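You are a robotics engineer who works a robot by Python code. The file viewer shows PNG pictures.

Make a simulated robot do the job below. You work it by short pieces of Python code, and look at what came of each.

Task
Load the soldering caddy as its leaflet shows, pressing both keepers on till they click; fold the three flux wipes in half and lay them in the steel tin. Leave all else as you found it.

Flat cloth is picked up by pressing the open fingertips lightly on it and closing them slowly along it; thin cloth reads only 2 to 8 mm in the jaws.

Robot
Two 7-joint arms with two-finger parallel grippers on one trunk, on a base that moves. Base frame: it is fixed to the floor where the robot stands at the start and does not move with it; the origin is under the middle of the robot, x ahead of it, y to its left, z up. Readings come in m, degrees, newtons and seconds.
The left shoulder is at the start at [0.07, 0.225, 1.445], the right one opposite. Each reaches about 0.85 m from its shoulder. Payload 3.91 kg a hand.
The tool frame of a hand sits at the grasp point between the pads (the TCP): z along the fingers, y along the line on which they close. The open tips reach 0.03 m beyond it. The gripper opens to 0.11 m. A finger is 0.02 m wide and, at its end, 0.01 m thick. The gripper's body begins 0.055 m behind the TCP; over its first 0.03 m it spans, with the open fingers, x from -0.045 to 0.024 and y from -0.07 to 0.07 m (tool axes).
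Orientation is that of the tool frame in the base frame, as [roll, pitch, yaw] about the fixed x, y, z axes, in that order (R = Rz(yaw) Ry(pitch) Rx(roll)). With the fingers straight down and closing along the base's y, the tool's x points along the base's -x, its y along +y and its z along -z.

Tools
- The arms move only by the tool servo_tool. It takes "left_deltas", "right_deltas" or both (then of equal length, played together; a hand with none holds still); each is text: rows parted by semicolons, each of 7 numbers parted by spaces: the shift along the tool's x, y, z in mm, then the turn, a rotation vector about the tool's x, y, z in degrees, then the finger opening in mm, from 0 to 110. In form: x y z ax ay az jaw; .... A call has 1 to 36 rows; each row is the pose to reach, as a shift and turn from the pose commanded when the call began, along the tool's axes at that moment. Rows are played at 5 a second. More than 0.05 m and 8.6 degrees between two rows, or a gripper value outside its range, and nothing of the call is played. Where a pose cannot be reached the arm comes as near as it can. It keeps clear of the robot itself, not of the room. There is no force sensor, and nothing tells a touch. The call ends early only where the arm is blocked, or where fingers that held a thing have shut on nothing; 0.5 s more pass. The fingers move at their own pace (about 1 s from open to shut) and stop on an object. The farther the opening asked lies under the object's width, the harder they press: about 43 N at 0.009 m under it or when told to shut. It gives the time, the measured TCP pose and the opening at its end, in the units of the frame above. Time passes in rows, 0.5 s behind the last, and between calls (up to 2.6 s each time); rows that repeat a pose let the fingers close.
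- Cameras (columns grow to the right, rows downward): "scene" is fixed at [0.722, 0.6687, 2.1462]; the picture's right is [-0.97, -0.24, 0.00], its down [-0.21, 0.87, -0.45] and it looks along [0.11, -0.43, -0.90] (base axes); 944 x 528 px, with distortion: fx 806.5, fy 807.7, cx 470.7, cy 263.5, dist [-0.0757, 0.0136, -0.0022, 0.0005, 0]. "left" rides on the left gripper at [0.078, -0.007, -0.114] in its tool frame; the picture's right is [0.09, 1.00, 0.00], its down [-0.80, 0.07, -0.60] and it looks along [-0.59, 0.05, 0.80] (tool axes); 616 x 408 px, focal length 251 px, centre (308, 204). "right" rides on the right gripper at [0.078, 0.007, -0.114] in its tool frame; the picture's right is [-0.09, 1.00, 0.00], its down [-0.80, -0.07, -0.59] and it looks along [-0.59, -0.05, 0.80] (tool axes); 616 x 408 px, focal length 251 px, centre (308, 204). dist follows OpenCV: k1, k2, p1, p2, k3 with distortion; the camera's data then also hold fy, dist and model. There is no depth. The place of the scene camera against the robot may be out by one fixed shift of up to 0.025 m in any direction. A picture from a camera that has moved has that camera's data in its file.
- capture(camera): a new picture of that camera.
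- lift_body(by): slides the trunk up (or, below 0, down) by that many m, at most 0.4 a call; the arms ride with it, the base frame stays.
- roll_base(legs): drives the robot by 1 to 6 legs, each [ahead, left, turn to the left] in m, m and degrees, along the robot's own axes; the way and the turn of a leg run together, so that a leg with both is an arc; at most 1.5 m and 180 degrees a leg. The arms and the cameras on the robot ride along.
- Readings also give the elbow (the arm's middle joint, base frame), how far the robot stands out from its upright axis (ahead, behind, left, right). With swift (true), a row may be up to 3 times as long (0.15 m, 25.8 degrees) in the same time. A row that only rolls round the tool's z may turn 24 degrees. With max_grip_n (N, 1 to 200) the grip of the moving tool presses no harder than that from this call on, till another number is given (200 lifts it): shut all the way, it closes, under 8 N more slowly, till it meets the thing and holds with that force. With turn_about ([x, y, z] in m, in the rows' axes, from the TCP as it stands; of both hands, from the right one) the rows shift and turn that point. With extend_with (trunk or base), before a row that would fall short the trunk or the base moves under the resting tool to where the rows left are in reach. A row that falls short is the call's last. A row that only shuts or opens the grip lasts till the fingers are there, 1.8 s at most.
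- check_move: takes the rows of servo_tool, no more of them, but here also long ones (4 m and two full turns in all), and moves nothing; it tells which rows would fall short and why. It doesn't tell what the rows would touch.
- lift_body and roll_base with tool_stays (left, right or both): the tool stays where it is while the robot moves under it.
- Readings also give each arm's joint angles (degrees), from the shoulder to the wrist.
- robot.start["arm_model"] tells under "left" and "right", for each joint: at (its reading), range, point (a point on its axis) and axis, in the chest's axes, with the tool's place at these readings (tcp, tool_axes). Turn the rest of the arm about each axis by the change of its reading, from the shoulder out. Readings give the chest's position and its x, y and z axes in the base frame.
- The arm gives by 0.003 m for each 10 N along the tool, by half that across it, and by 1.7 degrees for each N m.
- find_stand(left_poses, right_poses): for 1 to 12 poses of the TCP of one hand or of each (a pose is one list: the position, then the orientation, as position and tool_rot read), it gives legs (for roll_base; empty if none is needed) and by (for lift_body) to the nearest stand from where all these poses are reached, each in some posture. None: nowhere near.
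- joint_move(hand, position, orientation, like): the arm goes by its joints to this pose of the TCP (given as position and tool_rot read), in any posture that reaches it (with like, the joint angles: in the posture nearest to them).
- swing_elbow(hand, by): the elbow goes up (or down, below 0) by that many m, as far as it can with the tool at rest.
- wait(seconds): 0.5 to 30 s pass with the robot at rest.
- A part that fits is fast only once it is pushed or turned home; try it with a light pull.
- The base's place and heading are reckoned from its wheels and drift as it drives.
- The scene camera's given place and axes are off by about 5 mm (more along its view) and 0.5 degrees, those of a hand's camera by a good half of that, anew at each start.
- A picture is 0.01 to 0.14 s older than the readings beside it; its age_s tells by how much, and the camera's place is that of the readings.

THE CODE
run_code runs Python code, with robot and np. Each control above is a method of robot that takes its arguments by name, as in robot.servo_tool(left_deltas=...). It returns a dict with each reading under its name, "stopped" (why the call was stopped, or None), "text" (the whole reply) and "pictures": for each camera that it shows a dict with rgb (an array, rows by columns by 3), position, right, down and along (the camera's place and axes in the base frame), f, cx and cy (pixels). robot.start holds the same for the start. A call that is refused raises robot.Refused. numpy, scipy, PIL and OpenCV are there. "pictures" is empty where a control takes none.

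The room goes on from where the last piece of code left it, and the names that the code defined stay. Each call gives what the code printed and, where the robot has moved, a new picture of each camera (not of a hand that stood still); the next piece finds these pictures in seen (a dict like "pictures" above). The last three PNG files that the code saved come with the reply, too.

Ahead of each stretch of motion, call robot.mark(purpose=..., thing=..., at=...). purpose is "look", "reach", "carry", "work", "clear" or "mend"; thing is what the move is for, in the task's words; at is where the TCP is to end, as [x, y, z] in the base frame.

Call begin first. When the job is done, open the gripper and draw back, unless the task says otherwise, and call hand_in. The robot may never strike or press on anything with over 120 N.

Request:
begin()

```text
The code runs in /workdir/runs/start0.
t: 0.0
left_position: [0.3594, 0.1073, 1.0421]
left_tool_rot: [180.0, -0.1, 179.9]
left_finger_gap: 0.1099
left_joint angles: [-12.0, -0.5, -16.8, 118.2, -13.3, -107.2, 29.0]
left_elbow: [0.026, 0.217, 1.148]
right_position: [0.3334, -0.1731, 1.0109]
right_tool_rot: [-180.0, 0.0, 180.0]
right_finger_gap: 0.1099
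right_joint angles: [-21.1, -5.0, -1.0, 120.9, -27.5, -100.9, 26.3]
right_elbow: [-0.019, -0.199, 1.159]
trunk travel left (down, up): [-0.94, 0.0]
robot x, y, heading: [-0.0004, -0.0003, 0.3]
stands out: [0.41, 0.26, 0.28, 0.28]
chest position: [0.0027, -0.0003, 1.4448]
chest axes: [[1.0, 0.0, -0.0019], [0.0, 1.0, 0.0001], [0.0019, -0.0001, 1.0]]
at 0 s; pictures: scene, right, left
```

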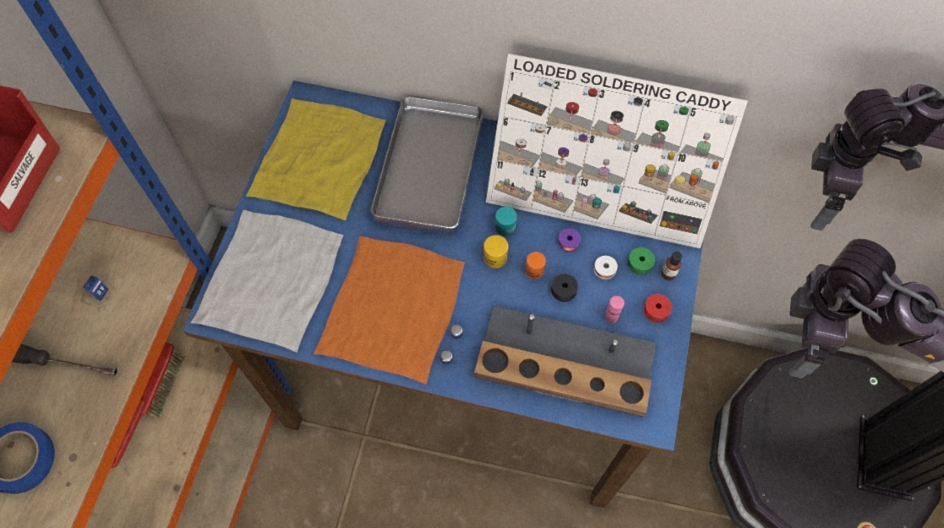

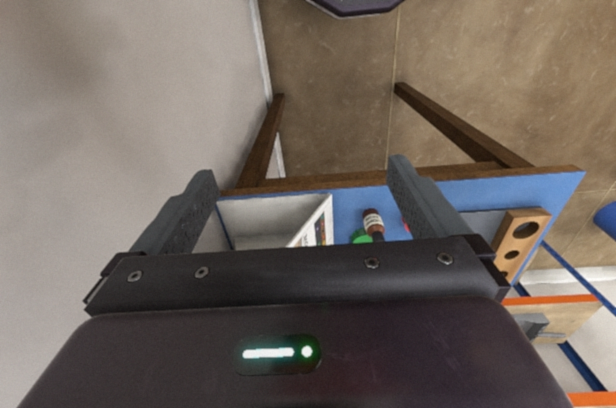

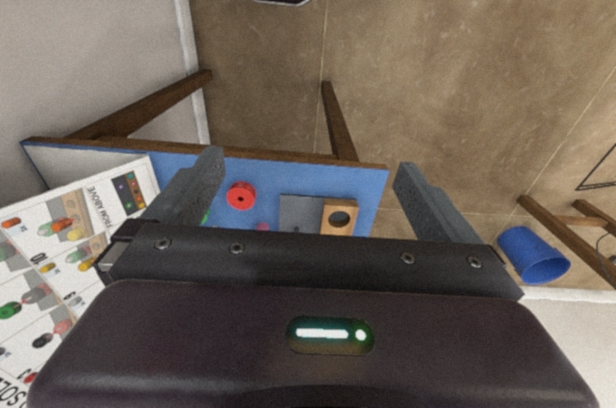

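```python
import cv2, json
from PIL import Image
s=robot.start
print(s.keys())
for k,v in s.items():
    if k not in('pictures','text'): print(k, v)
for c,p in s['pictures'].items():
    print(c,{k:(v if k!='rgb' else v.shape) for k,v in p.items()})
im=s['pictures']['scene']['rgb']
Image.fromarray(im[40:260,475:760]).resize((285*5,220*5),Image.LANCZOS).save('a.png')
Image.fromarray(im[190:440,420:720]).resize((300*4,250*4),Image.LANCZOS).save('b.png')
```

```text
dict_keys(['stopped', 'text', 't', 'left_position', 'left_tool_rot', 'left_finger_gap', 'left_joint angles', 'left_elbow', 'right_position', 'right_tool_rot', 'right_finger_gap', 'right_joint angles', 'right_elbow', 'trunk travel left (down, up)', 'robot x, y, heading', 'stands out', 'chest position', 'chest axes', 'pictures', 'arm_model'])
stopped None
t 0.0
left_position [0.3594, 0.1073, 1.0421]
left_tool_rot [180.0, -0.1, 179.9]
left_finger_gap 0.1099
left_joint angles [-12.0, -0.5, -16.8, 118.2, -13.3, -107.2, 29.0]
left_elbow [0.026, 0.217, 1.148]
right_position [0.3334, -0.1731, 1.0109]
right_tool_rot [-180.0, 0.0, 180.0]
right_finger_gap 0.1099
right_joint angles [-21.1, -5.0, -1.0, 120.9, -27.5, -100.9, 26.3]
right_elbow [-0.019, -0.199, 1.159]
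trunk travel left (down, up) [-0.94, 0.0]
robot x, y, heading [-0.0004, -0.0003, 0.3]
stands out [0.41, 0.26, 0.28, 0.28]
chest position [0.0027, -0.0003, 1.4448]
chest axes [[1.0, 0.0, -0.0019], [0.0, 1.0, 0.0001], [0.0019, -0.0001, 1.0]]
arm_model {'left': {'at': [-12.05, -0.46, -16.82, 118.21, -13.31, -107.18, 29.03], 'range': [[-66.0, 170.0], [-23.0, 147.0], [-147.0, 147.0], [2.0, 144.0], [-84.0, 84.0], [-115.0, 115.0], [-172.0, 172.0]], 'point': [[0.0673, 0.1552, 0.0003], [0.0673, 0.2252, 0.0003], [0.0487, 0.2245, -0.0878], [0.024, 0.2169, -0.2971], [0.2924, 0.1425, -0.2335], [0.3549, 0.1076, -0.2112], [0.3551, 0.1076, -0.2662]], 'axis': [[0.0, -1.0, 0.0001], [0.9784, 0.0, -0.2068], [0.2068, 0.0082, 0.9783], [-0.2815, -0.9572, 0.0675], [-0.2607, 0.1441, 0.9546], [-0.4866, -0.8736, -0.0011], [-0.0029, 0.0004, 1.0]], 'slides': [False, False, False, False, False, False, False], 'tcp': [0.3554, 0.1076, -0.4012], 'tool_axes': [[-1.0, 0.0015, -0.0029], [0.0015, 1.0, -0.0004], [0.0029, -0.0004, -1.0]]}, 'right': {'at': [-21.13, -4.98, -0.98, 120.88, -27.55, -100.87, 26.28], 'range': [[-66.0, 170.0], [-23.0, 147.0], [-147.0, 147.0], [2.0, 144.0], [-84.0, 84.0], [-115.0, 115.0], [-172.0, 172.0]], 'point': [[0.0673, -0.1548, 0.0003], [0.0673, -0.2248, 0.0003], [0.0351, -0.217, -0.0833], [-0.0212, -0.1985, -0.2858], [0.2629, -0.2053, -0.2568], [0.3289, -0.1728, -0.2424], [0.3291, -0.1728, -0.2974]], 'axis': [[0.0, -1.0, 0.0001], [-0.9335, 0.0, 0.3587], [-0.3573, 0.0867, -0.9299], [-0.0151, -0.9961, -0.087], [0.1726, 0.0831, -0.9815], [0.4421, -0.897, 0.0018], [0.0036, -0.0002, -1.0]], 'slides': [False, False, False, False, False, False, False], 'tcp': [0.3296, -0.1728, -0.4324], 'tool_axes': [[-1.0, 0.0009, -0.0036], [0.0009, 1.0, -0.0002], [0.0036, -0.0002, -1.0]]}}
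scene {'position': array([0.722 , 0.6687, 2.1462]), 'right': array([-0.9711, -0.2387,  0.    ]), 'down': array([-0.2137,  0.8694, -0.4455]), 'along': array([ 0.1063, -0.4327, -0.8953]), 'f': 806.5, 'cx': 470.7, 'cy': 263.5, 'fy': 807.7, 'dist': array([-0.0757,  0.0136, -0.0022,  0.0005,  0.    ]), 'model': 'radial', 'age_s': 0.072, 'rgb': (528, 944, 3)}
right {'position': array([ 0.2557, -0.1665,  1.1233]), 'right': array([ 0.0883,  0.996 , -0.0022]), 'down': array([ 0.8016, -0.0698,  0.5938]), 'along': array([ 0.5914, -0.0542, -0.8046]), 'f': 251.2, 'cx': 308.0, 'cy': 204.0, 'age_s': 0.054, 'rgb': (408, 616, 3)}
left {'position': array([0.2802, 0.1   , 1.1562]), 'right': array([-0.087 ,  0.9963, -0.0022]), 'down': array([0.8021, 0.0714, 0.5929]), 'along': array([ 0.5907,  0.0498, -0.8053]), 'f': 251.2, 'cx': 308.0, 'cy': 204.0, 'age_s': 0.03, 'rgb': (408, 616, 3)}
at 0 s; pictures: a.png, b.png
```

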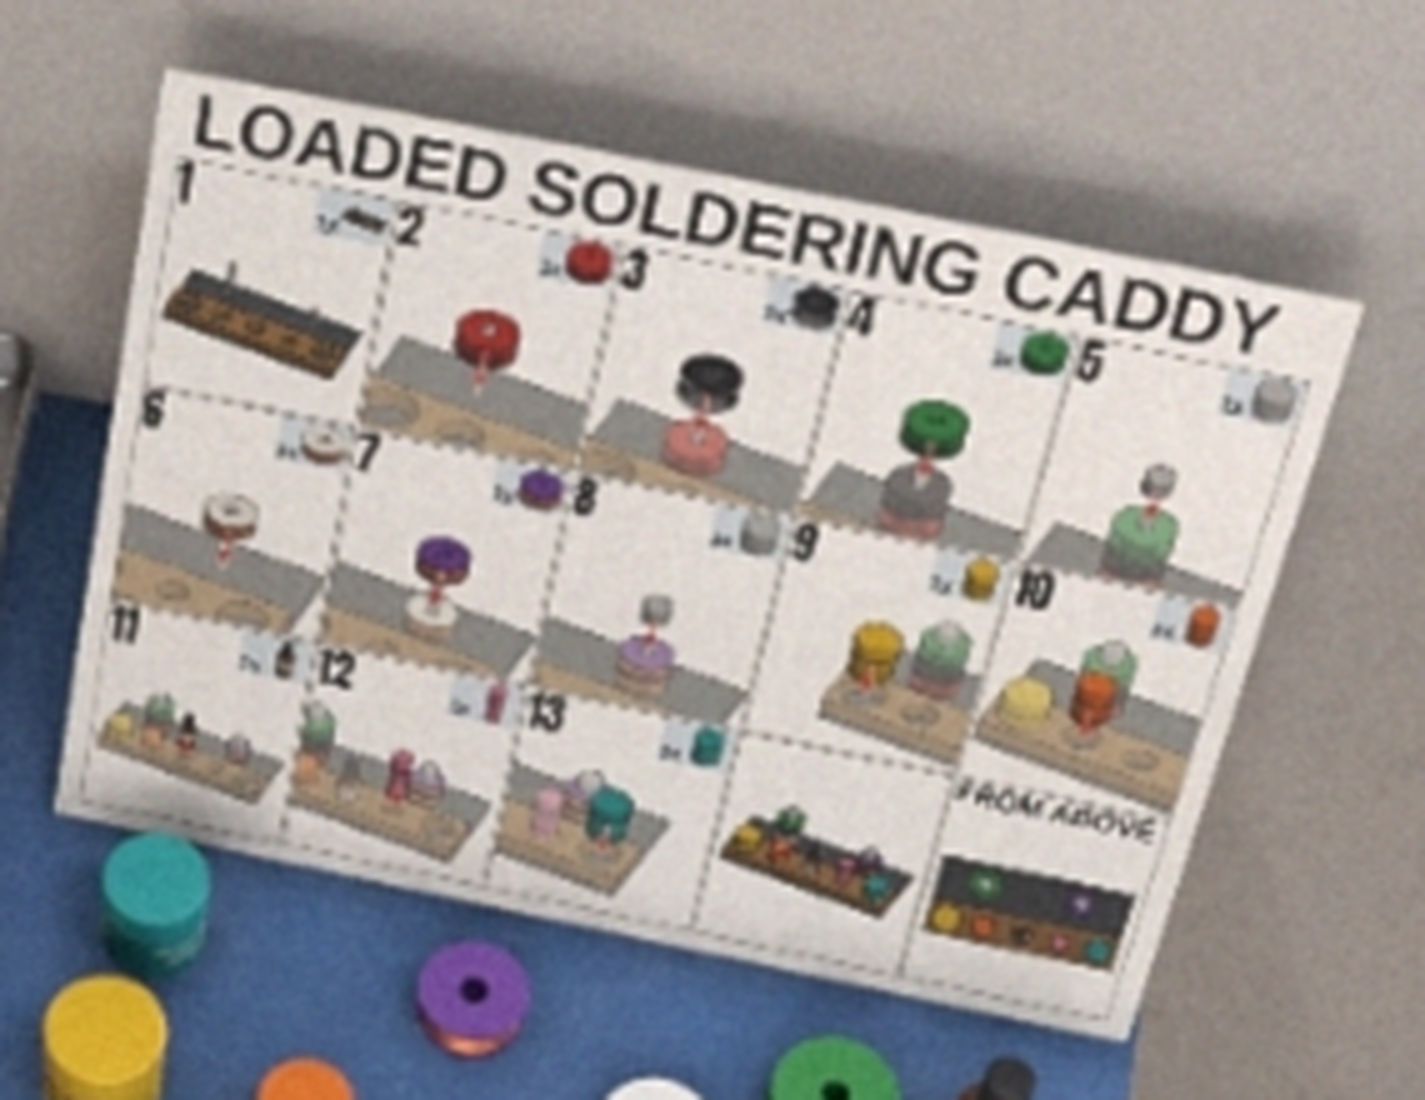

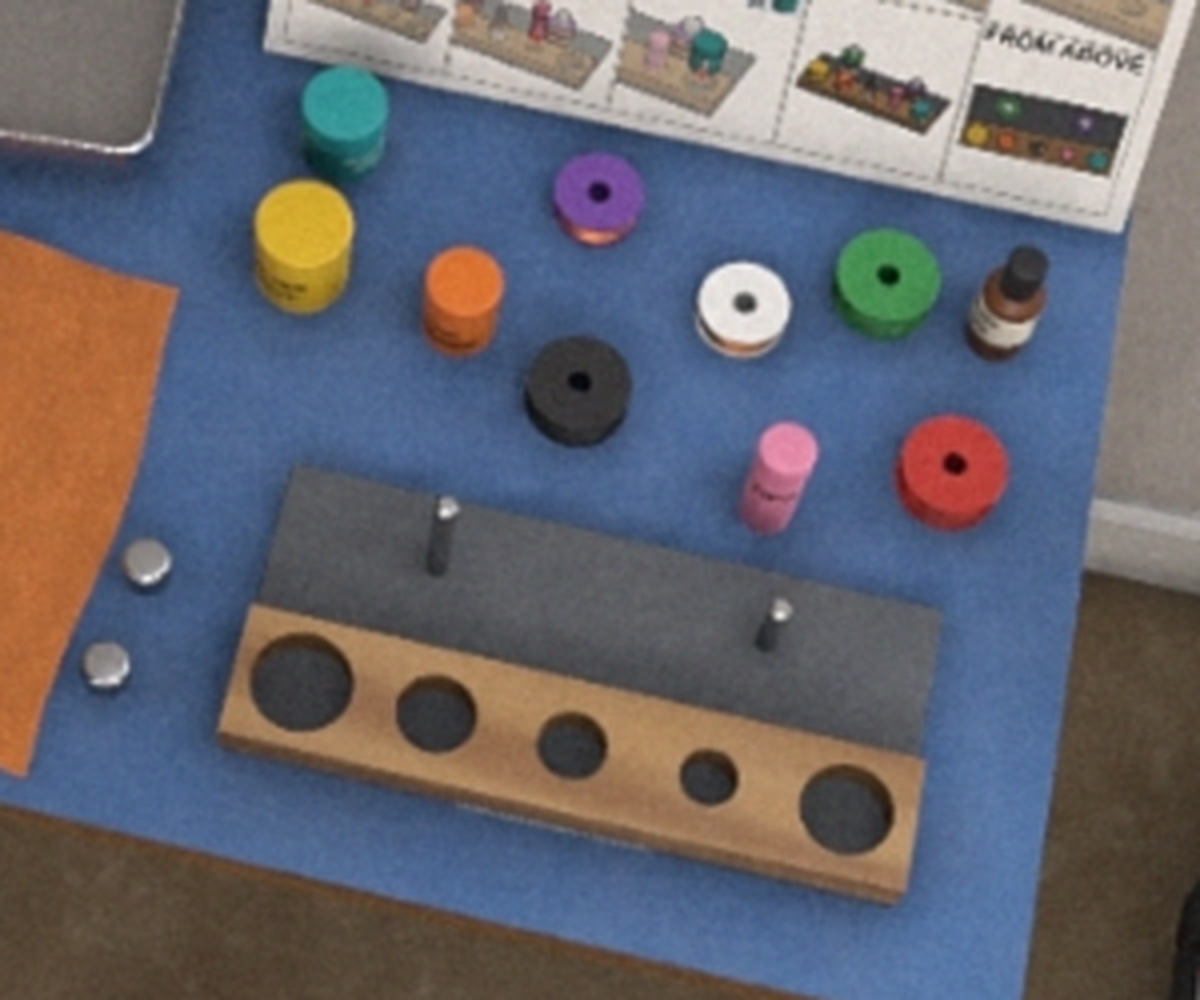

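```python
from scipy.spatial.transform import Rotation as Rot
def cap(c,n=1):
    ims=[]
    for i in range(n):
        r=robot.capture(camera=c); p=r['pictures'][c]; ims.append(p['rgb'].astype(np.float32))
    p=dict(p); p['rgb']=np.clip(np.mean(ims,0),0,255).astype(np.uint8); p['f32']=np.mean(ims,0)
    return p
def ray(p,u,v):
    if 'dist' in p:
        K=np.array([[p['f'],0,p['cx']],[0,p['fy'],p['cy']],[0,0,1]])
        x,y=cv2.undistortPoints(np.array([[[u,v]]],float),K,np.array(p['dist']))[0,0]
    else:
        x=(u-p['cx'])/p['f']; y=(v-p['cy'])/p['f']
    d=x*np.array(p['right'])+y*np.array(p['down'])+np.array(p['along'])
    return np.array(p['position'],float),d/np.linalg.norm(d)
def onz(p,u,v,z):
    o,d=ray(p,u,v); return o+d*(z-o[2])/d[2]
def proj(p,X):
    X=np.atleast_2d(X)-np.array(p['position'])
    c=np.stack([X@p['right'],X@p['down'],X@p['along']],1)
    x=c[:,0]/c[:,2]; y=c[:,1]/c[:,2]
    if 'dist' in p:
        k1,k2,p1,p2,k3=p['dist']; r2=x*x+y*y; f=1+k1*r2+k2*r2**2+k3*r2**3
        x,y=x*f+2*p1*x*y+p2*(r2+2*x*x), y*f+p1*(r2+2*y*y)+2*p2*x*y
        return np.stack([p['f']*x+p['cx'],p['fy']*y+p['cy']],1)
    return np.stack([p['f']*x+p['cx'],p['f']*y+p['cy']],1)
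def tri(obs):
    A=np.zeros((3,3));b=np.zeros(3);rs=[]
    for p,u,v in obs:
        o,d=ray(p,u,v);M=np.eye(3)-np.outer(d,d);A+=M;b+=M@o;rs.append((o,M))
    X=np.linalg.solve(A,b)
    return X,[round(float(np.linalg.norm(M@(X-o))),4) for o,M in rs]
def crop(p,x0,y0,x1,y1,k,name,grid=0,gamma=1):
    im=p['rgb'] if isinstance(p,dict) else p
    a=im[y0:y1,x0:x1]
    if gamma!=1: a=(255*(a/255.)**gamma).astype(np.uint8)
    a=cv2.resize(a,None,fx=k,fy=k,interpolation=cv2.INTER_CUBIC)
    if grid:
        for x in range((x0//grid+1)*grid,x1,grid):
            X=int((x-x0+.5)*k); cv2.line(a,(X,0),(X,8),(255,255,0),1); cv2.putText(a,str(x),(X-12,20),0,.4,(255,255,0),1)
        for y in range((y0//grid+1)*grid,y1,grid):
            Y=int((y-y0+.5)*k); cv2.line(a,(0,Y),(8,Y),(255,255,0),1); cv2.putText(a,str(y),(10,Y+4),0,.4,(255,255,0),1)
    Image.fromarray(a).save(name); return a
S0=cap('scene',16); L0=cap('left',8); R0=cap('right',8)
crop(S0,475,40,760,260,5,'a.png')
crop(L0,0,100,420,408,3,'b.png',20)
crop(R0,200,140,600,310,3,'c.png',20)
```

```text
at 0 s; pictures: a.png, b.png, c.png
```

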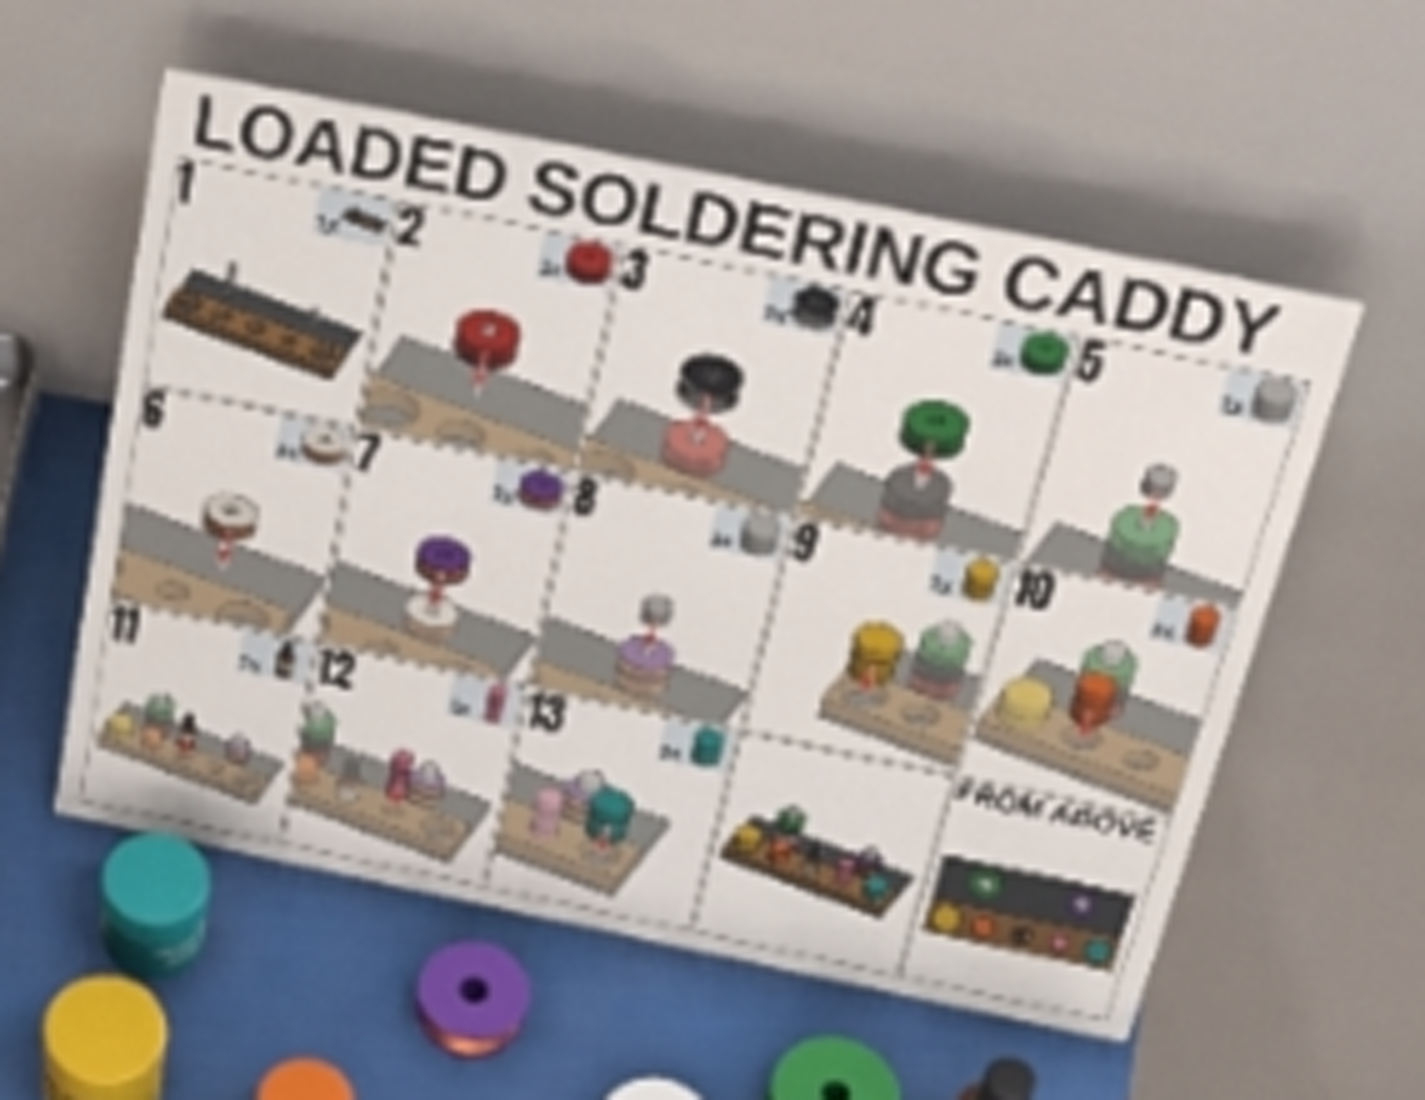

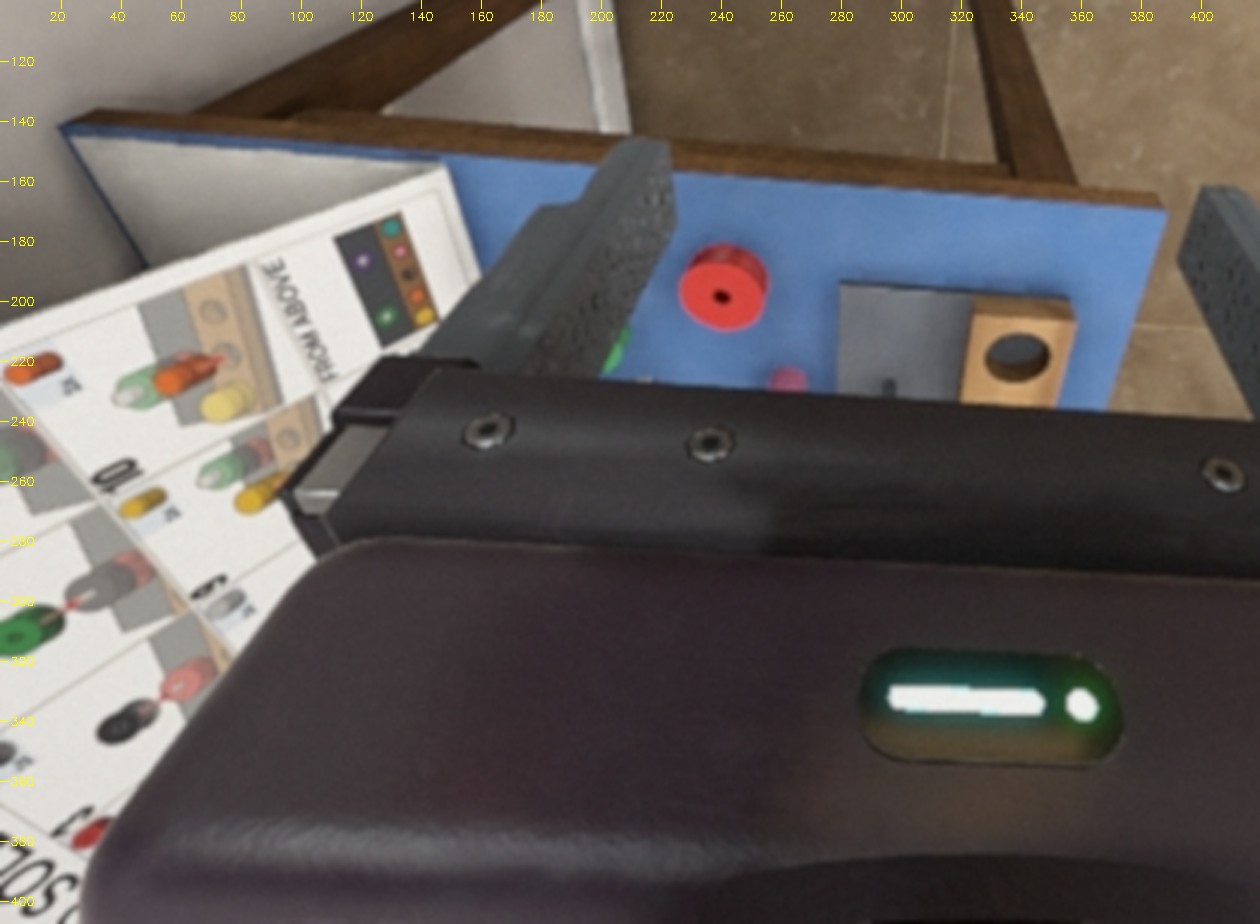

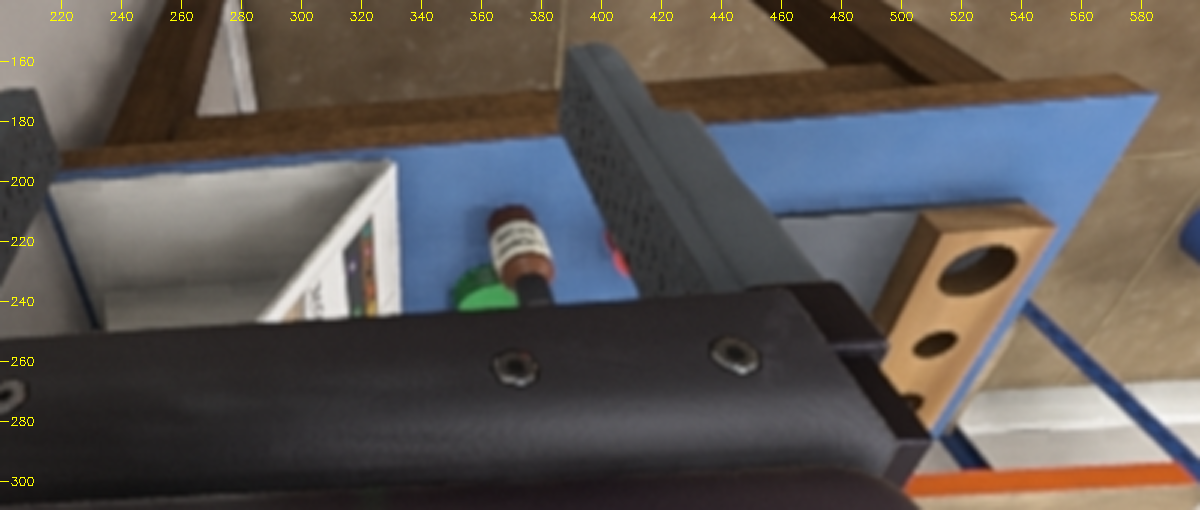

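```python
print('corner',tri([(L0,388,169.5),(R0,585.5,171)]),tri([(L0,388,169.5),(S0,675,450)]),tri([(R0,585.5,171),(S0,675,450)]))
print('hole5',tri([(L0,338.5,218.5),(R0,525,229.5)]),tri([(L0,338.5,218.5),(S0,631.5,392)]),tri([(R0,525,229.5),(S0,631.5,392)]))
print('red',tri([(L0,240,198),(S0,658.5,305.5)]))
print('leaflet corner',tri([(L0,148,155),(R0,331,193)]),tri([(L0,148,155),(S0,700.5,247.5)]))
print('wood corner',tri([(L0,358,205.5),(R0,551,214.5)]),tri([(L0,358,205.5),(S0,646.5,411.5)]))
crop(S0,420,190,720,440,4,'a.png',20)
crop(S0,170,70,500,400,4,'b.png',20)
crop(S0,0,0,944,528,2,'c.png',50)
```

```text
corner (array([0.48447171, 0.25655589, 0.76718102]), [0.0052, 0.0052]) (array([0.46643148, 0.26129539, 0.77479976]), [0.0114, 0.0114]) (array([0.47278211, 0.26065996, 0.7724106 ]), [0.0168, 0.0168])
hole5 (array([0.57766654, 0.18134225, 0.79663237]), [0.0043, 0.0043]) (array([0.55695619, 0.18682967, 0.80697906]), [0.0098, 0.0098]) (array([0.56345548, 0.18415961, 0.80290509]), [0.0154, 0.0154])
red (array([0.53074386, 0.01335849, 0.80571998]), [0.0082, 0.0082])
leaflet corner (array([ 0.48664511, -0.14922249,  0.77656153]), [0.0039, 0.0039]) (array([ 0.46691488, -0.12287561,  0.80346353]), [0.0057, 0.0057])
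wood corner (array([0.54707671, 0.2118641 , 0.79486699]), [0.0053, 0.0053]) (array([0.52658258, 0.2156072 , 0.80518618]), [0.0093, 0.0093])
at 0 s; pictures: a.png, b.png, c.png
```

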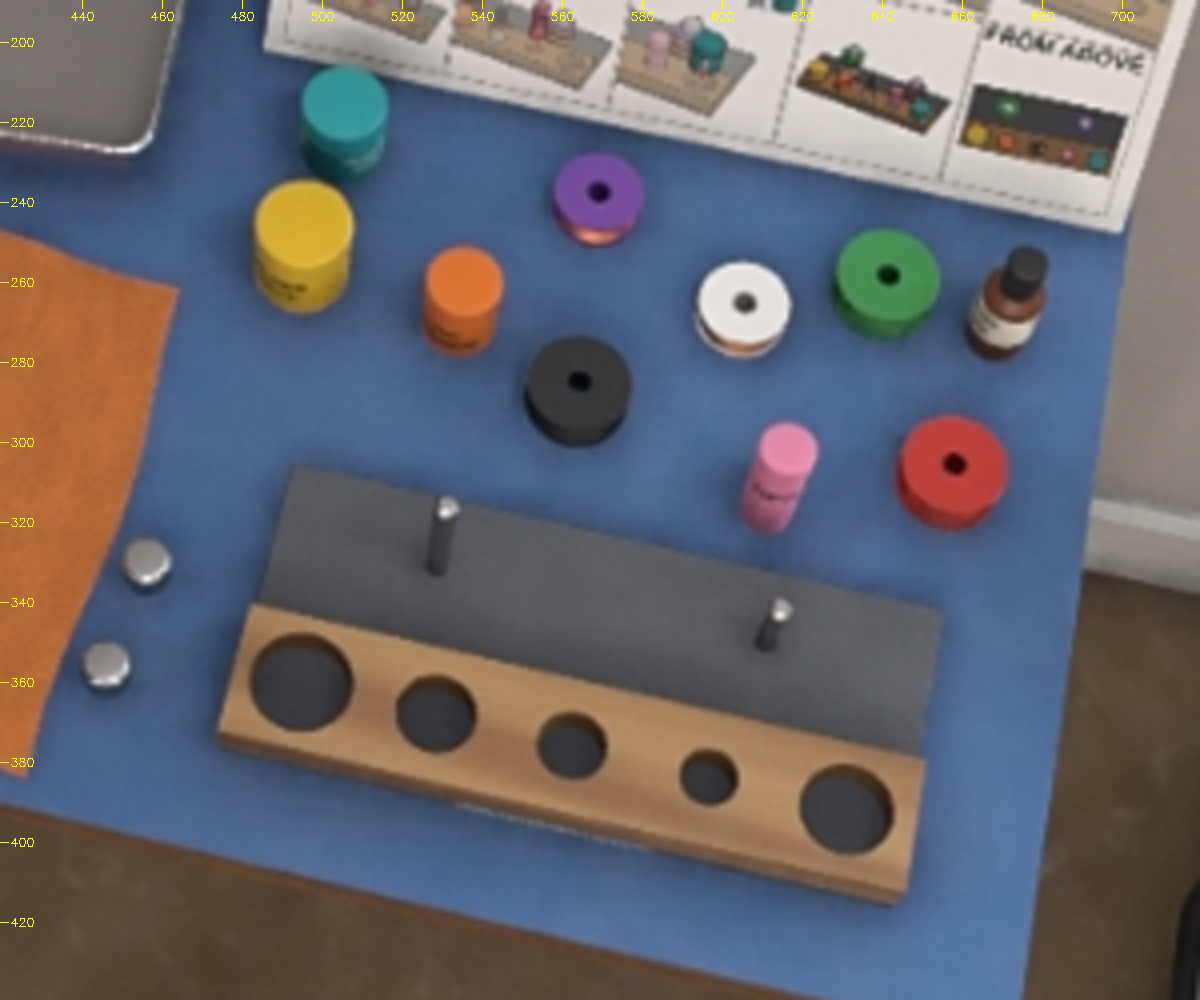

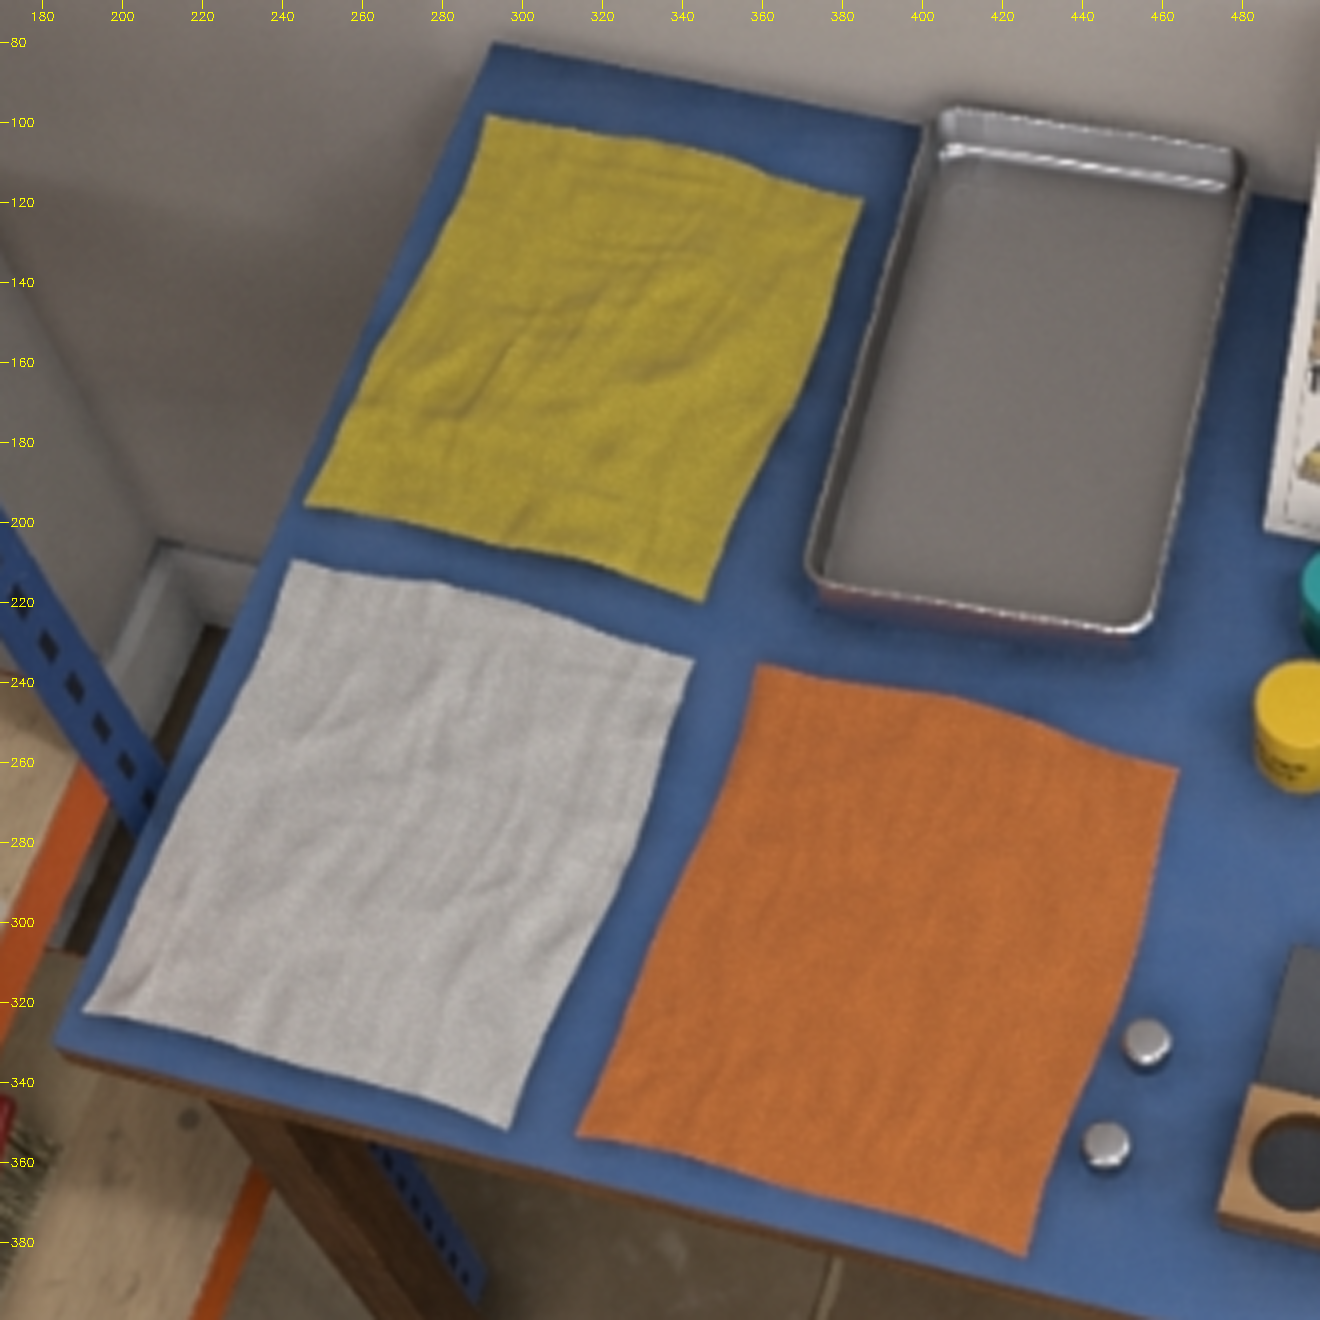

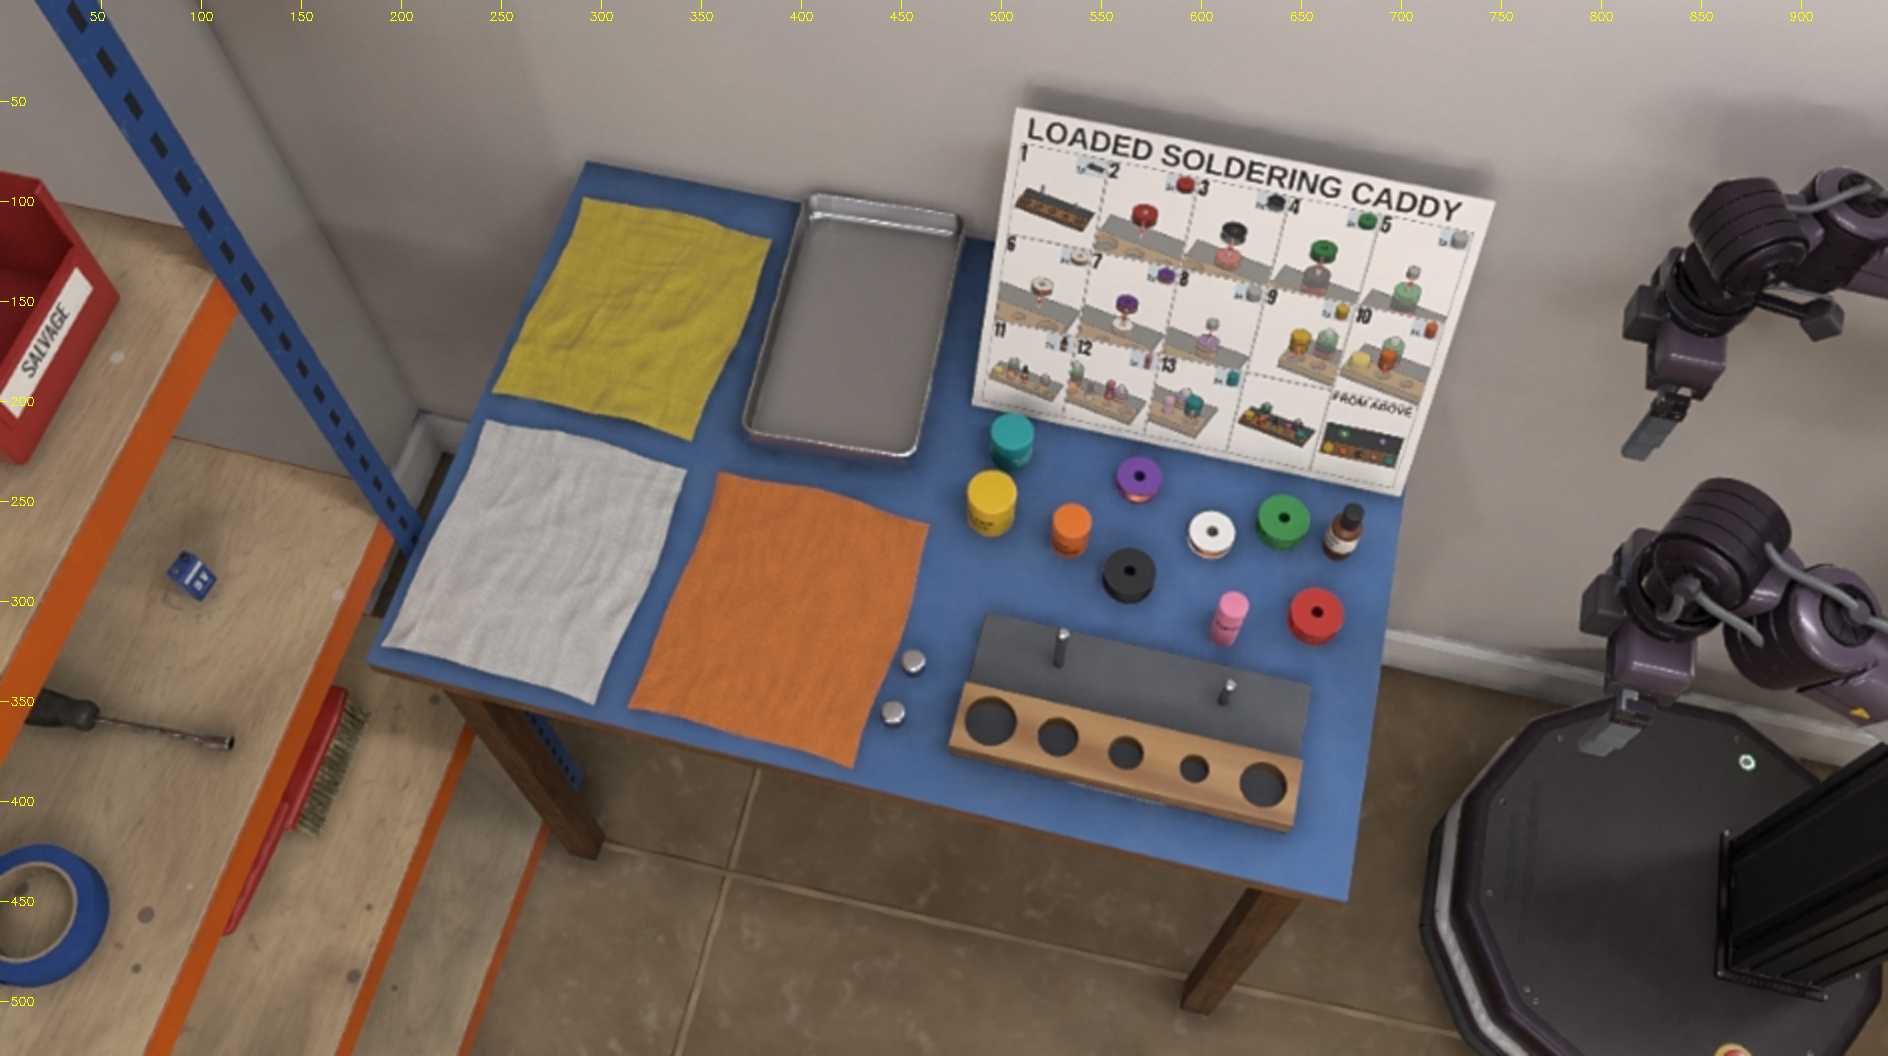

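```python
from scipy.optimize import least_squares
def adj(p,c):
    # c: shift (cam axes, m) and rotvec (cam axes)
    R=np.stack([p['right'],p['down'],p['along']],1)
    U,_,Vt=np.linalg.svd(R);R=U@Vt
    q=dict(p); q['position']=np.array(p['position'])+R@c[:3]
    R2=R@Rot.from_rotvec(c[3:6]).as_matrix()
    q['right'],q['down'],q['along']=R2.T
    return q
P={'L':L0,'R':R0,'S':S0}
pts={'A':dict(L=(388,169.5),R=(585.5,171),S=(675,450)),
'h5':dict(L=(338.5,218.5),R=(525,229.5),S=(631.5,392)),
'plate':dict(L=(279.5,194),S=(655,341.5)),
'w1':dict(L=(358,205.5),R=(551,214.5),S=(646,412)),
'w2':dict(L=(323.5,204),R=(513,215.5),S=(650.5,379.5)),
'h4':dict(R=(511.5,254),S=(597,383.5)),
'red':dict(L=(240,198),S=(658.5,305.5)),
'lc':dict(L=(148,155),R=(331,193),S=(700.5,247.5)),
'fp':dict(L=(120.5,186.5),S=(690.7,219.9)),'fg':dict(L=(128.5,205),S=(671.6,216)),
'o10':dict(L=(11,222.5),S=(714.8,164.5)),'y9':dict(L=(47,267),S=(670.8,155.3)),'g4':dict(L=(4.5,311.5),S=(661.5,124))}
names=list(pts)
X0=np.array([tri([(P[c],*uv) for c,uv in pts[n].items()])[0] for n in names])
def res(x):
    C={k:adj(P[k],x[6*i:6*i+6]) for i,k in enumerate('LRS')}
    X=x[18:].reshape(-1,3); r=[]
    for n,Xi in zip(names,X):
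        for c,uv in pts[n].items(): r+=list((proj(C[c],Xi)[0]-uv)/0.6)
    sg=np.r_[[.003]*3,[.005]*3,[.003]*3,[.005]*3,[.015]*3,[.008]*3]
    return np.r_[r,x[:18]/sg]
sol=least_squares(res,np.r_[np.zeros(18),X0.ravel()],loss='soft_l1')
print(np.round(sol.x[:18].reshape(3,6),4)); print(np.round(sol.fun,1))
for n,X in zip(names,sol.x[18:].reshape(-1,3)): print(n,np.round(X,4))
Sc=adj(S0,sol.x[12:18]); zt=sol.x[20]
for n,uv in dict(A=(675,450),far1=(183,331),far2=(292.5,80),Y1=(291,98),Y2=(385.5,119),Y3=(345,220),Y4=(245,195.5),W1=(242,209),W2=(343,234.5),W3=(297,352),W4=(190,322.5),O1=(359,235),O2=(464,261.5),O3=(426,383.5),O4=(313,353),leafL=(485.5,201.5),leafR=(700.5,247.5),
   tealb=(506,225),yelb=(495,256),orb=(534.5,269.5),purb=(568.5,240.5),blb=(563.5,289),whb=(605,268),grb=(640.5,263),botb=(668.5,272),pinkb=(611,316),redb=(656,309.5),k1=(456,331.5),k2=(446,357),p1=(528.5,331),p2=(611,350)).items():
    print(n,np.round(onz(Sc,*uv,zt),3))
for n,uv in dict(t1=(404,96),t2=(482,106),t3=(457,229),t4=(369,214)).items(): print(n,np.round(onz(Sc,*uv,zt+.03),3))
for n,uv in dict(leg1=(300,428),leg2=(604,506),wall1=(700,337),rack=(289,392),rack2=(273,415),rack3=(230,527)).items(): print(n,np.round(onz(Sc,*uv,0),3))
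```

```text
[[-0.0011  0.0022  0.0012 -0.0013 -0.0004  0.0009]
 [ 0.0007 -0.0031 -0.0015  0.0035  0.003  -0.0021]
 [-0.0083 -0.0032  0.0002  0.0104 -0.0062  0.0017]]
[ 0.1  0.   0.4 -1.  -1.3 -0.9  0.1 -0.1  0.  -0.  -0.1 -0.1 -0.7  0.3
  0.1  0.8 -0.5  0.9  0.1 -0.7 -0.   0.2  0.6 -0.5 -0.6  1.8  0.5  0.2
 -0.4  0.5  0.3  0.5  0.1 -0.  -0.  -0.1 -0.3 -0.2  0.4 -0.1 -0.4 -0.1
  0.1 -0.   0.1 -0.2  0.1 -0.   0.1 -0.1  0.   0.   0.  -0.  -0.1  0.
 -0.1  0.2  0.2  0.   0.2 -0.3 -0.4  0.7  0.4 -0.3 -0.1  0.2  0.2 -1.
 -0.5  0.7  0.6 -0.4 -0.6 -0.2  0.   1.3 -0.8  0.2]
A [0.4801 0.2542 0.7714]
h5 [0.572  0.1797 0.8013]
plate [0.5423 0.0682 0.78  ]
w1 [0.5417 0.2093 0.8   ]
w2 [0.5422 0.1489 0.7997]
h4 [0.6328 0.1793 0.8023]
red [5.480e-01 4.000e-04 7.923e-01]
lc [ 0.4841 -0.1472  0.7787]
fp [ 0.5172 -0.1739  0.8266]
fg [ 0.5537 -0.1741  0.826 ]
o10 [ 0.5051 -0.2327  0.9325]
y9 [ 0.5858 -0.2334  0.9321]
g4 [ 0.6161 -0.2615  0.9807]
A [0.479 0.255 0.771]
far1 [1.394 0.252 0.771]
far2 [ 1.394 -0.356  0.771]
Y1 [ 1.381 -0.309  0.771]
Y2 [ 1.165 -0.302  0.771]
Y3 [ 1.172 -0.047  0.771]
Y4 [ 1.387 -0.053  0.771]
W1 [ 1.382 -0.022  0.771]
W2 [ 1.166 -0.015  0.771]
W3 [1.172 0.239 0.771]
W4 [1.388 0.233 0.771]
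O1 [ 1.135 -0.021  0.771]
O2 [ 0.921 -0.013  0.771]
O3 [0.928 0.24  0.771]
O4 [1.143 0.234 0.771]
leafL [ 0.912 -0.154  0.771]
leafR [ 0.482 -0.152  0.771]
tealb [ 0.861 -0.111  0.771]
yelb [ 0.866 -0.039  0.771]
orb [ 0.786 -0.029  0.771]
purb [ 0.735 -0.106  0.771]
blb [ 0.725 -0.001  0.771]
whb [ 0.656 -0.064  0.771]
grb [ 0.591 -0.09   0.771]
botb [ 0.536 -0.084  0.771]
pinkb [0.628 0.032 0.771]
redb [ 0.549 -0.001  0.771]
k1 [0.9   0.13  0.771]
k2 [0.906 0.183 0.771]
p1 [0.771 0.098 0.771]
p2 [0.617 0.099 0.771]
t1 [ 1.135 -0.348  0.801]
t2 [ 0.969 -0.36   0.801]
t3 [ 0.947 -0.063  0.801]
t4 [ 1.121 -0.055  0.801]
leg1 [1.339 0.206 0.   ]
leg2 [0.498 0.214 0.   ]
wall1 [ 0.311 -0.319  0.   ]
rack [1.402 0.116 0.   ]
rack2 [1.424 0.19  0.   ]
rack3 [1.431 0.503 0.   ]
at 0 s; pictures: none, as the robot has not moved
```

```python
AM=robot.start['arm_model']
def fk(h,q,all=False):
    m=AM[h]; R=np.eye(3); t=np.zeros(3); pts=[]
    for i in range(7):
        a=np.array(m['axis'][i]);a=a/np.linalg.norm(a);p=np.array(m['point'][i])
        pts.append(R@p+t)
        Ri=Rot.from_rotvec(a*np.radians(q[i]-m['at'][i])).as_matrix()
        t=R@(p-Ri@p)+t; R=R@Ri
    tcp=R@np.array(m['tcp'])+t; Rt=R@np.array(m['tool_axes']).T
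    return (tcp,Rt,pts) if all else (tcp,Rt)
def Rz(d): return Rot.from_euler('z',d,degrees=True).as_matrix()
def Rx(d): return Rot.from_euler('x',d,degrees=True).as_matrix()
def Ry(d): return Rot.from_euler('y',d,degrees=True).as_matrix()
RD=np.diag([-1.,1,-1])
def down(yaw): return Rz(yaw)@RD     # yaw: the way the hand camera looks
def ik(h,stand,X,R,q0=None):
    x,y,hd,cz=stand; Rc=Rz(hd); Xc=Rc.T@(np.array(X)-[x,y,cz]); Rr=Rc.T@R
    rg=np.array(AM[h]['range']); mid=rg.mean(1); half=(rg[:,1]-rg[:,0])/2
    q0=np.array(AM[h]['at']) if q0 is None else np.array(q0)
    def f(q):
        p,Rt=fk(h,q)
        return np.r_[(p-Xc)*1000,Rot.from_matrix(Rt@Rr.T).as_rotvec()*300,0.3*((q-mid)/half)**3]
    s=least_squares(f,np.clip(q0,rg[:,0]+1.1,rg[:,1]-1.1),bounds=(rg[:,0]+1,rg[:,1]-1),max_nfev=60)
    p,Rt,pts=fk(h,s.x,True)
    return s.x,np.linalg.norm(s.fun[:6]),Rc@pts[3]+[x,y,cz]
for n in ('left','right'):
    m=np.array(AM[n]['point']); print(n,np.linalg.norm(m[3]-m[1]),np.linalg.norm(m[5]-m[3]))
T=dict(teal=(.861,-.111,.83),bot=(.536,-.084,.83),red=(.549,0,.81),k2=(.906,.183,.80),h5=(.572,.18,.84),h5u=(.572,.18,.93),h3=(.695,.18,.93),h1=(.82,.18,.93),p1=(.771,.098,.93))
for stand in [(0.88,0.54,-90,1.30),(0.88,0.52,-90,1.345),(0.85,0.56,-90,1.27)]:
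    print(stand)
    for n,X in T.items():
        for yaw in (-90,0):
            q,e,el=ik('right',stand,X,down(yaw)); print('  ',n,yaw,np.round(q),round(e,1),np.round(el,2))
print(robot.find_stand(right_poses=[list(X)+[180,0,90] for X in T.values()]))
for uv in [(533,280),(400,20),(616,20),(616,150),(520,195)]: print(np.round(onz(L0,*uv,0),2))
```

```text
left 0.30065019540988164 0.3589151849671451
right 0.300627926181185 0.35371465901203475
(0.88, 0.54, -90, 1.3)
   teal -90 [ 60. -17. -10.   7.  -0. -67.  19.] 15.9 [0.75 0.21 1.18]
   teal 0 [ 60. -17. -10.   7.  -0. -67. -71.] 15.9 [0.75 0.21 1.18]
   bot -90 [ 43.  12.   7.  36. -23. -80.  10.] 0.0 [0.59 0.26 1.1 ]
   bot 0 [ 46.  15.   3.  31. -35. -76. -68.] 0.0 [0.58 0.25 1.11]
   red -90 [ 22.   8.  15.  64. -37. -87.  20.] 0.0 [0.61 0.34 1.03]
   red 0 [ 24.  10.  15.  62. -46. -86. -61.] 0.0 [0.6  0.34 1.04]
   k2 -90 [  0.  -1. -37.  90. -17. -92.  54.] 0.0 [0.67 0.45 1.  ]
   k2 0 [  0.  -0. -42.  91.   5. -92. -53.] 0.0 [0.67 0.46 1.  ]
   h5 -90 [-14.   4.   4. 110.  36. -98. -39.] 0.0 [0.63 0.52 1.  ]
   h5 0 [ -13.   -6.   18.  112.   -9.  -97. -100.] 0.0 [0.68 0.52 1.  ]
   h5u -90 [ -12.    8.    6.  123.   24. -113.  -27.] 0.0 [0.61 0.51 1.01]
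   h5u 0 [ -12.    5.    9.  123.   17. -113. -114.] 0.0 [0.63 0.51 1.  ]
   h3 -90 [ -12.    4.   -9.  125.    4. -112.    6.] 0.0 [0.64 0.52 1.  ]
   h3 0 [ -11.    8.  -13.  124.   13. -112.  -88.] 0.0 [0.62 0.51 1.  ]
   h1 -90 [  -3.    5.  -32.  117.    7. -113.   26.] 0.0 [0.64 0.47 1.  ]
   h1 0 [  -0.    7.  -36.  117.   15. -113.  -68.] 0.0 [0.63 0.46 1.  ]
   p1 -90 [   8.    4.  -25.  106.   19. -113.    6.] 0.0 [0.64 0.41 1.01]
   p1 0 [   8.    4.  -24.  106.   18. -112.  -83.] 0.0 [0.64 0.41 1.01]
(0.88, 0.52, -90, 1.345)
   teal -90 [ 56. -17. -11.   7.  -0. -63.  20.] 18.8 [0.75 0.2  1.2 ]
   teal 0 [ 56. -17. -11.   7.  -0. -63. -70.] 18.8 [0.75 0.2  1.2 ]
   bot -90 [ 39.  10.   8.  36. -10. -76.  -3.] 0.0 [0.6  0.25 1.13]
   bot 0 [ 42.  14.   2.  31. -29. -71. -73.] 0.0 [0.58 0.24 1.14]
   red -90 [ 19.  10.  12.  61. -34. -80.  20.] 0.0 [0.6  0.34 1.07]
   red 0 [ 21.  14.   8.  57. -48. -76. -56.] 0.0 [0.58 0.33 1.08]
   k2 -90 [  3.   2. -40.  84. -34. -83.  74.] 0.0 [0.66 0.42 1.05]
   k2 0 [  4.   2. -40.  83. -39. -83. -12.] 0.0 [0.66 0.42 1.05]
   h5 -90 [-16.  -2.   7. 105.  39. -90. -47.] 0.0 [0.66 0.51 1.05]
   h5 0 [-15.  -7.  23. 106. -30. -90. -84.] 0.0 [0.68 0.51 1.05]
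   h5u -90 [ -18.    4.    7.  120.   25. -105.  -30.] 0.0 [0.63 0.52 1.05]
   h5u 0 [ -17.   -2.   13.  121.    8. -104. -111.] 0.0 [0.66 0.52 1.05]
   h3 -90 [ -19.    4.   -9.  123.    3. -104.    7.] 0.0 [0.64 0.53 1.06]
   h3 0 [ -19.    3.   -8.  123.    1. -104.  -82.] 0.0 [0.64 0.53 1.06]
   h1 -90 [  -9.    6.  -31.  115.    1. -105.   31.] 0.0 [0.64 0.48 1.05]
   h1 0 [  -8.    7.  -33.  115.    7. -105.  -63.] 0.0 [0.63 0.48 1.05]
   p1 -90 [   1.    2.  -21.  105.    9. -105.   13.] 0.0 [0.65 0.43 1.05]
   p1 0 [   1.    2.  -21.  105.    9. -105.  -78.] 0.0 [0.65 0.43 1.05]
(0.85, 0.56, -90, 1.27)
   teal -90 [ 63. -19.  -9.   7.  -0. -69.  21.] 29.0 [0.73 0.23 1.16]
   teal 0 [ 63. -19.  -9.   7.  -0. -69. -69.] 29.1 [0.73 0.23 1.16]
   bot -90 [ 47.  10.   5.  36. -24. -83.  14.] 0.0 [0.57 0.26 1.08]
   bot 0 [ 50.  12.   2.  31. -35. -80. -66.] 0.0 [0.56 0.26 1.1 ]
   red -90 [ 24.   4.  11.  68. -19. -92.   7.] 0.0 [0.6  0.35 1.  ]
   red 0 [ 27.   6.  14.  64. -43. -91. -62.] 0.0 [0.59 0.34 1.01]
   k2 -90 [  5.  -5. -42.  88.  -0. -96.  43.] 0.0 [0.66 0.45 0.98]
   k2 0 [  6.  -4. -45.  88.  13. -96. -58.] 0.0 [0.66 0.45 0.98]
   h5 -90 [ -11.    5.    2.  113.   22. -103.  -22.] 0.0 [0.6  0.53 0.97]
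   h5 0 [ -11.   -3.   10.  114.   -3. -102.  -98.] 0.0 [0.64 0.53 0.97]
   h5u -90 [  -8.   -1.   10.  124.   -0. -114.  -10.] 14.2 [0.63 0.51 0.97]
   h5u 0 [  -8.   -1.   10.  124.   -0. -114. -100.] 14.2 [0.63 0.51 0.97]
   h3 -90 [  -7.    2.  -12.  124.   -0. -114.   13.] 14.4 [0.62 0.51 0.97]
   h3 0 [  -7.    2.  -12.  124.   -0. -114.  -77.] 14.4 [0.62 0.51 0.97]
   h1 -90 [   2.   -1.  -32.  114.   -0. -114.   32.] 13.8 [0.64 0.47 0.97]
   h1 0 [   2.   -1.  -32.  114.   -0. -114.  -58.] 13.8 [0.64 0.47 0.97]
   p1 -90 [  12.   -4.  -20.  102.   -0. -114.   20.] 6.9 [0.65 0.41 0.98]
   p1 0 [  12.   -4.  -20.  102.   -0. -114.  -70.] 6.9 [0.65 0.41 0.98]
{'stopped': None, 'text': 'legs: [[0.225, 0.0, 0.0], [0.0, 0.0, 60.0]]\nby: -0.2', 'legs': [[0.225, 0.0, 0.0], [0.0, 0.0, 60.0]], 'by': -0.2, 'pictures': {}}
[1.67 1.87 0.  ]
[0.25 0.44 0.  ]
[0.18 1.23 0.  ]
[0.67 1.65 0.  ]
[0.96 1.34 0.  ]
at 0 s; pictures: scene
```

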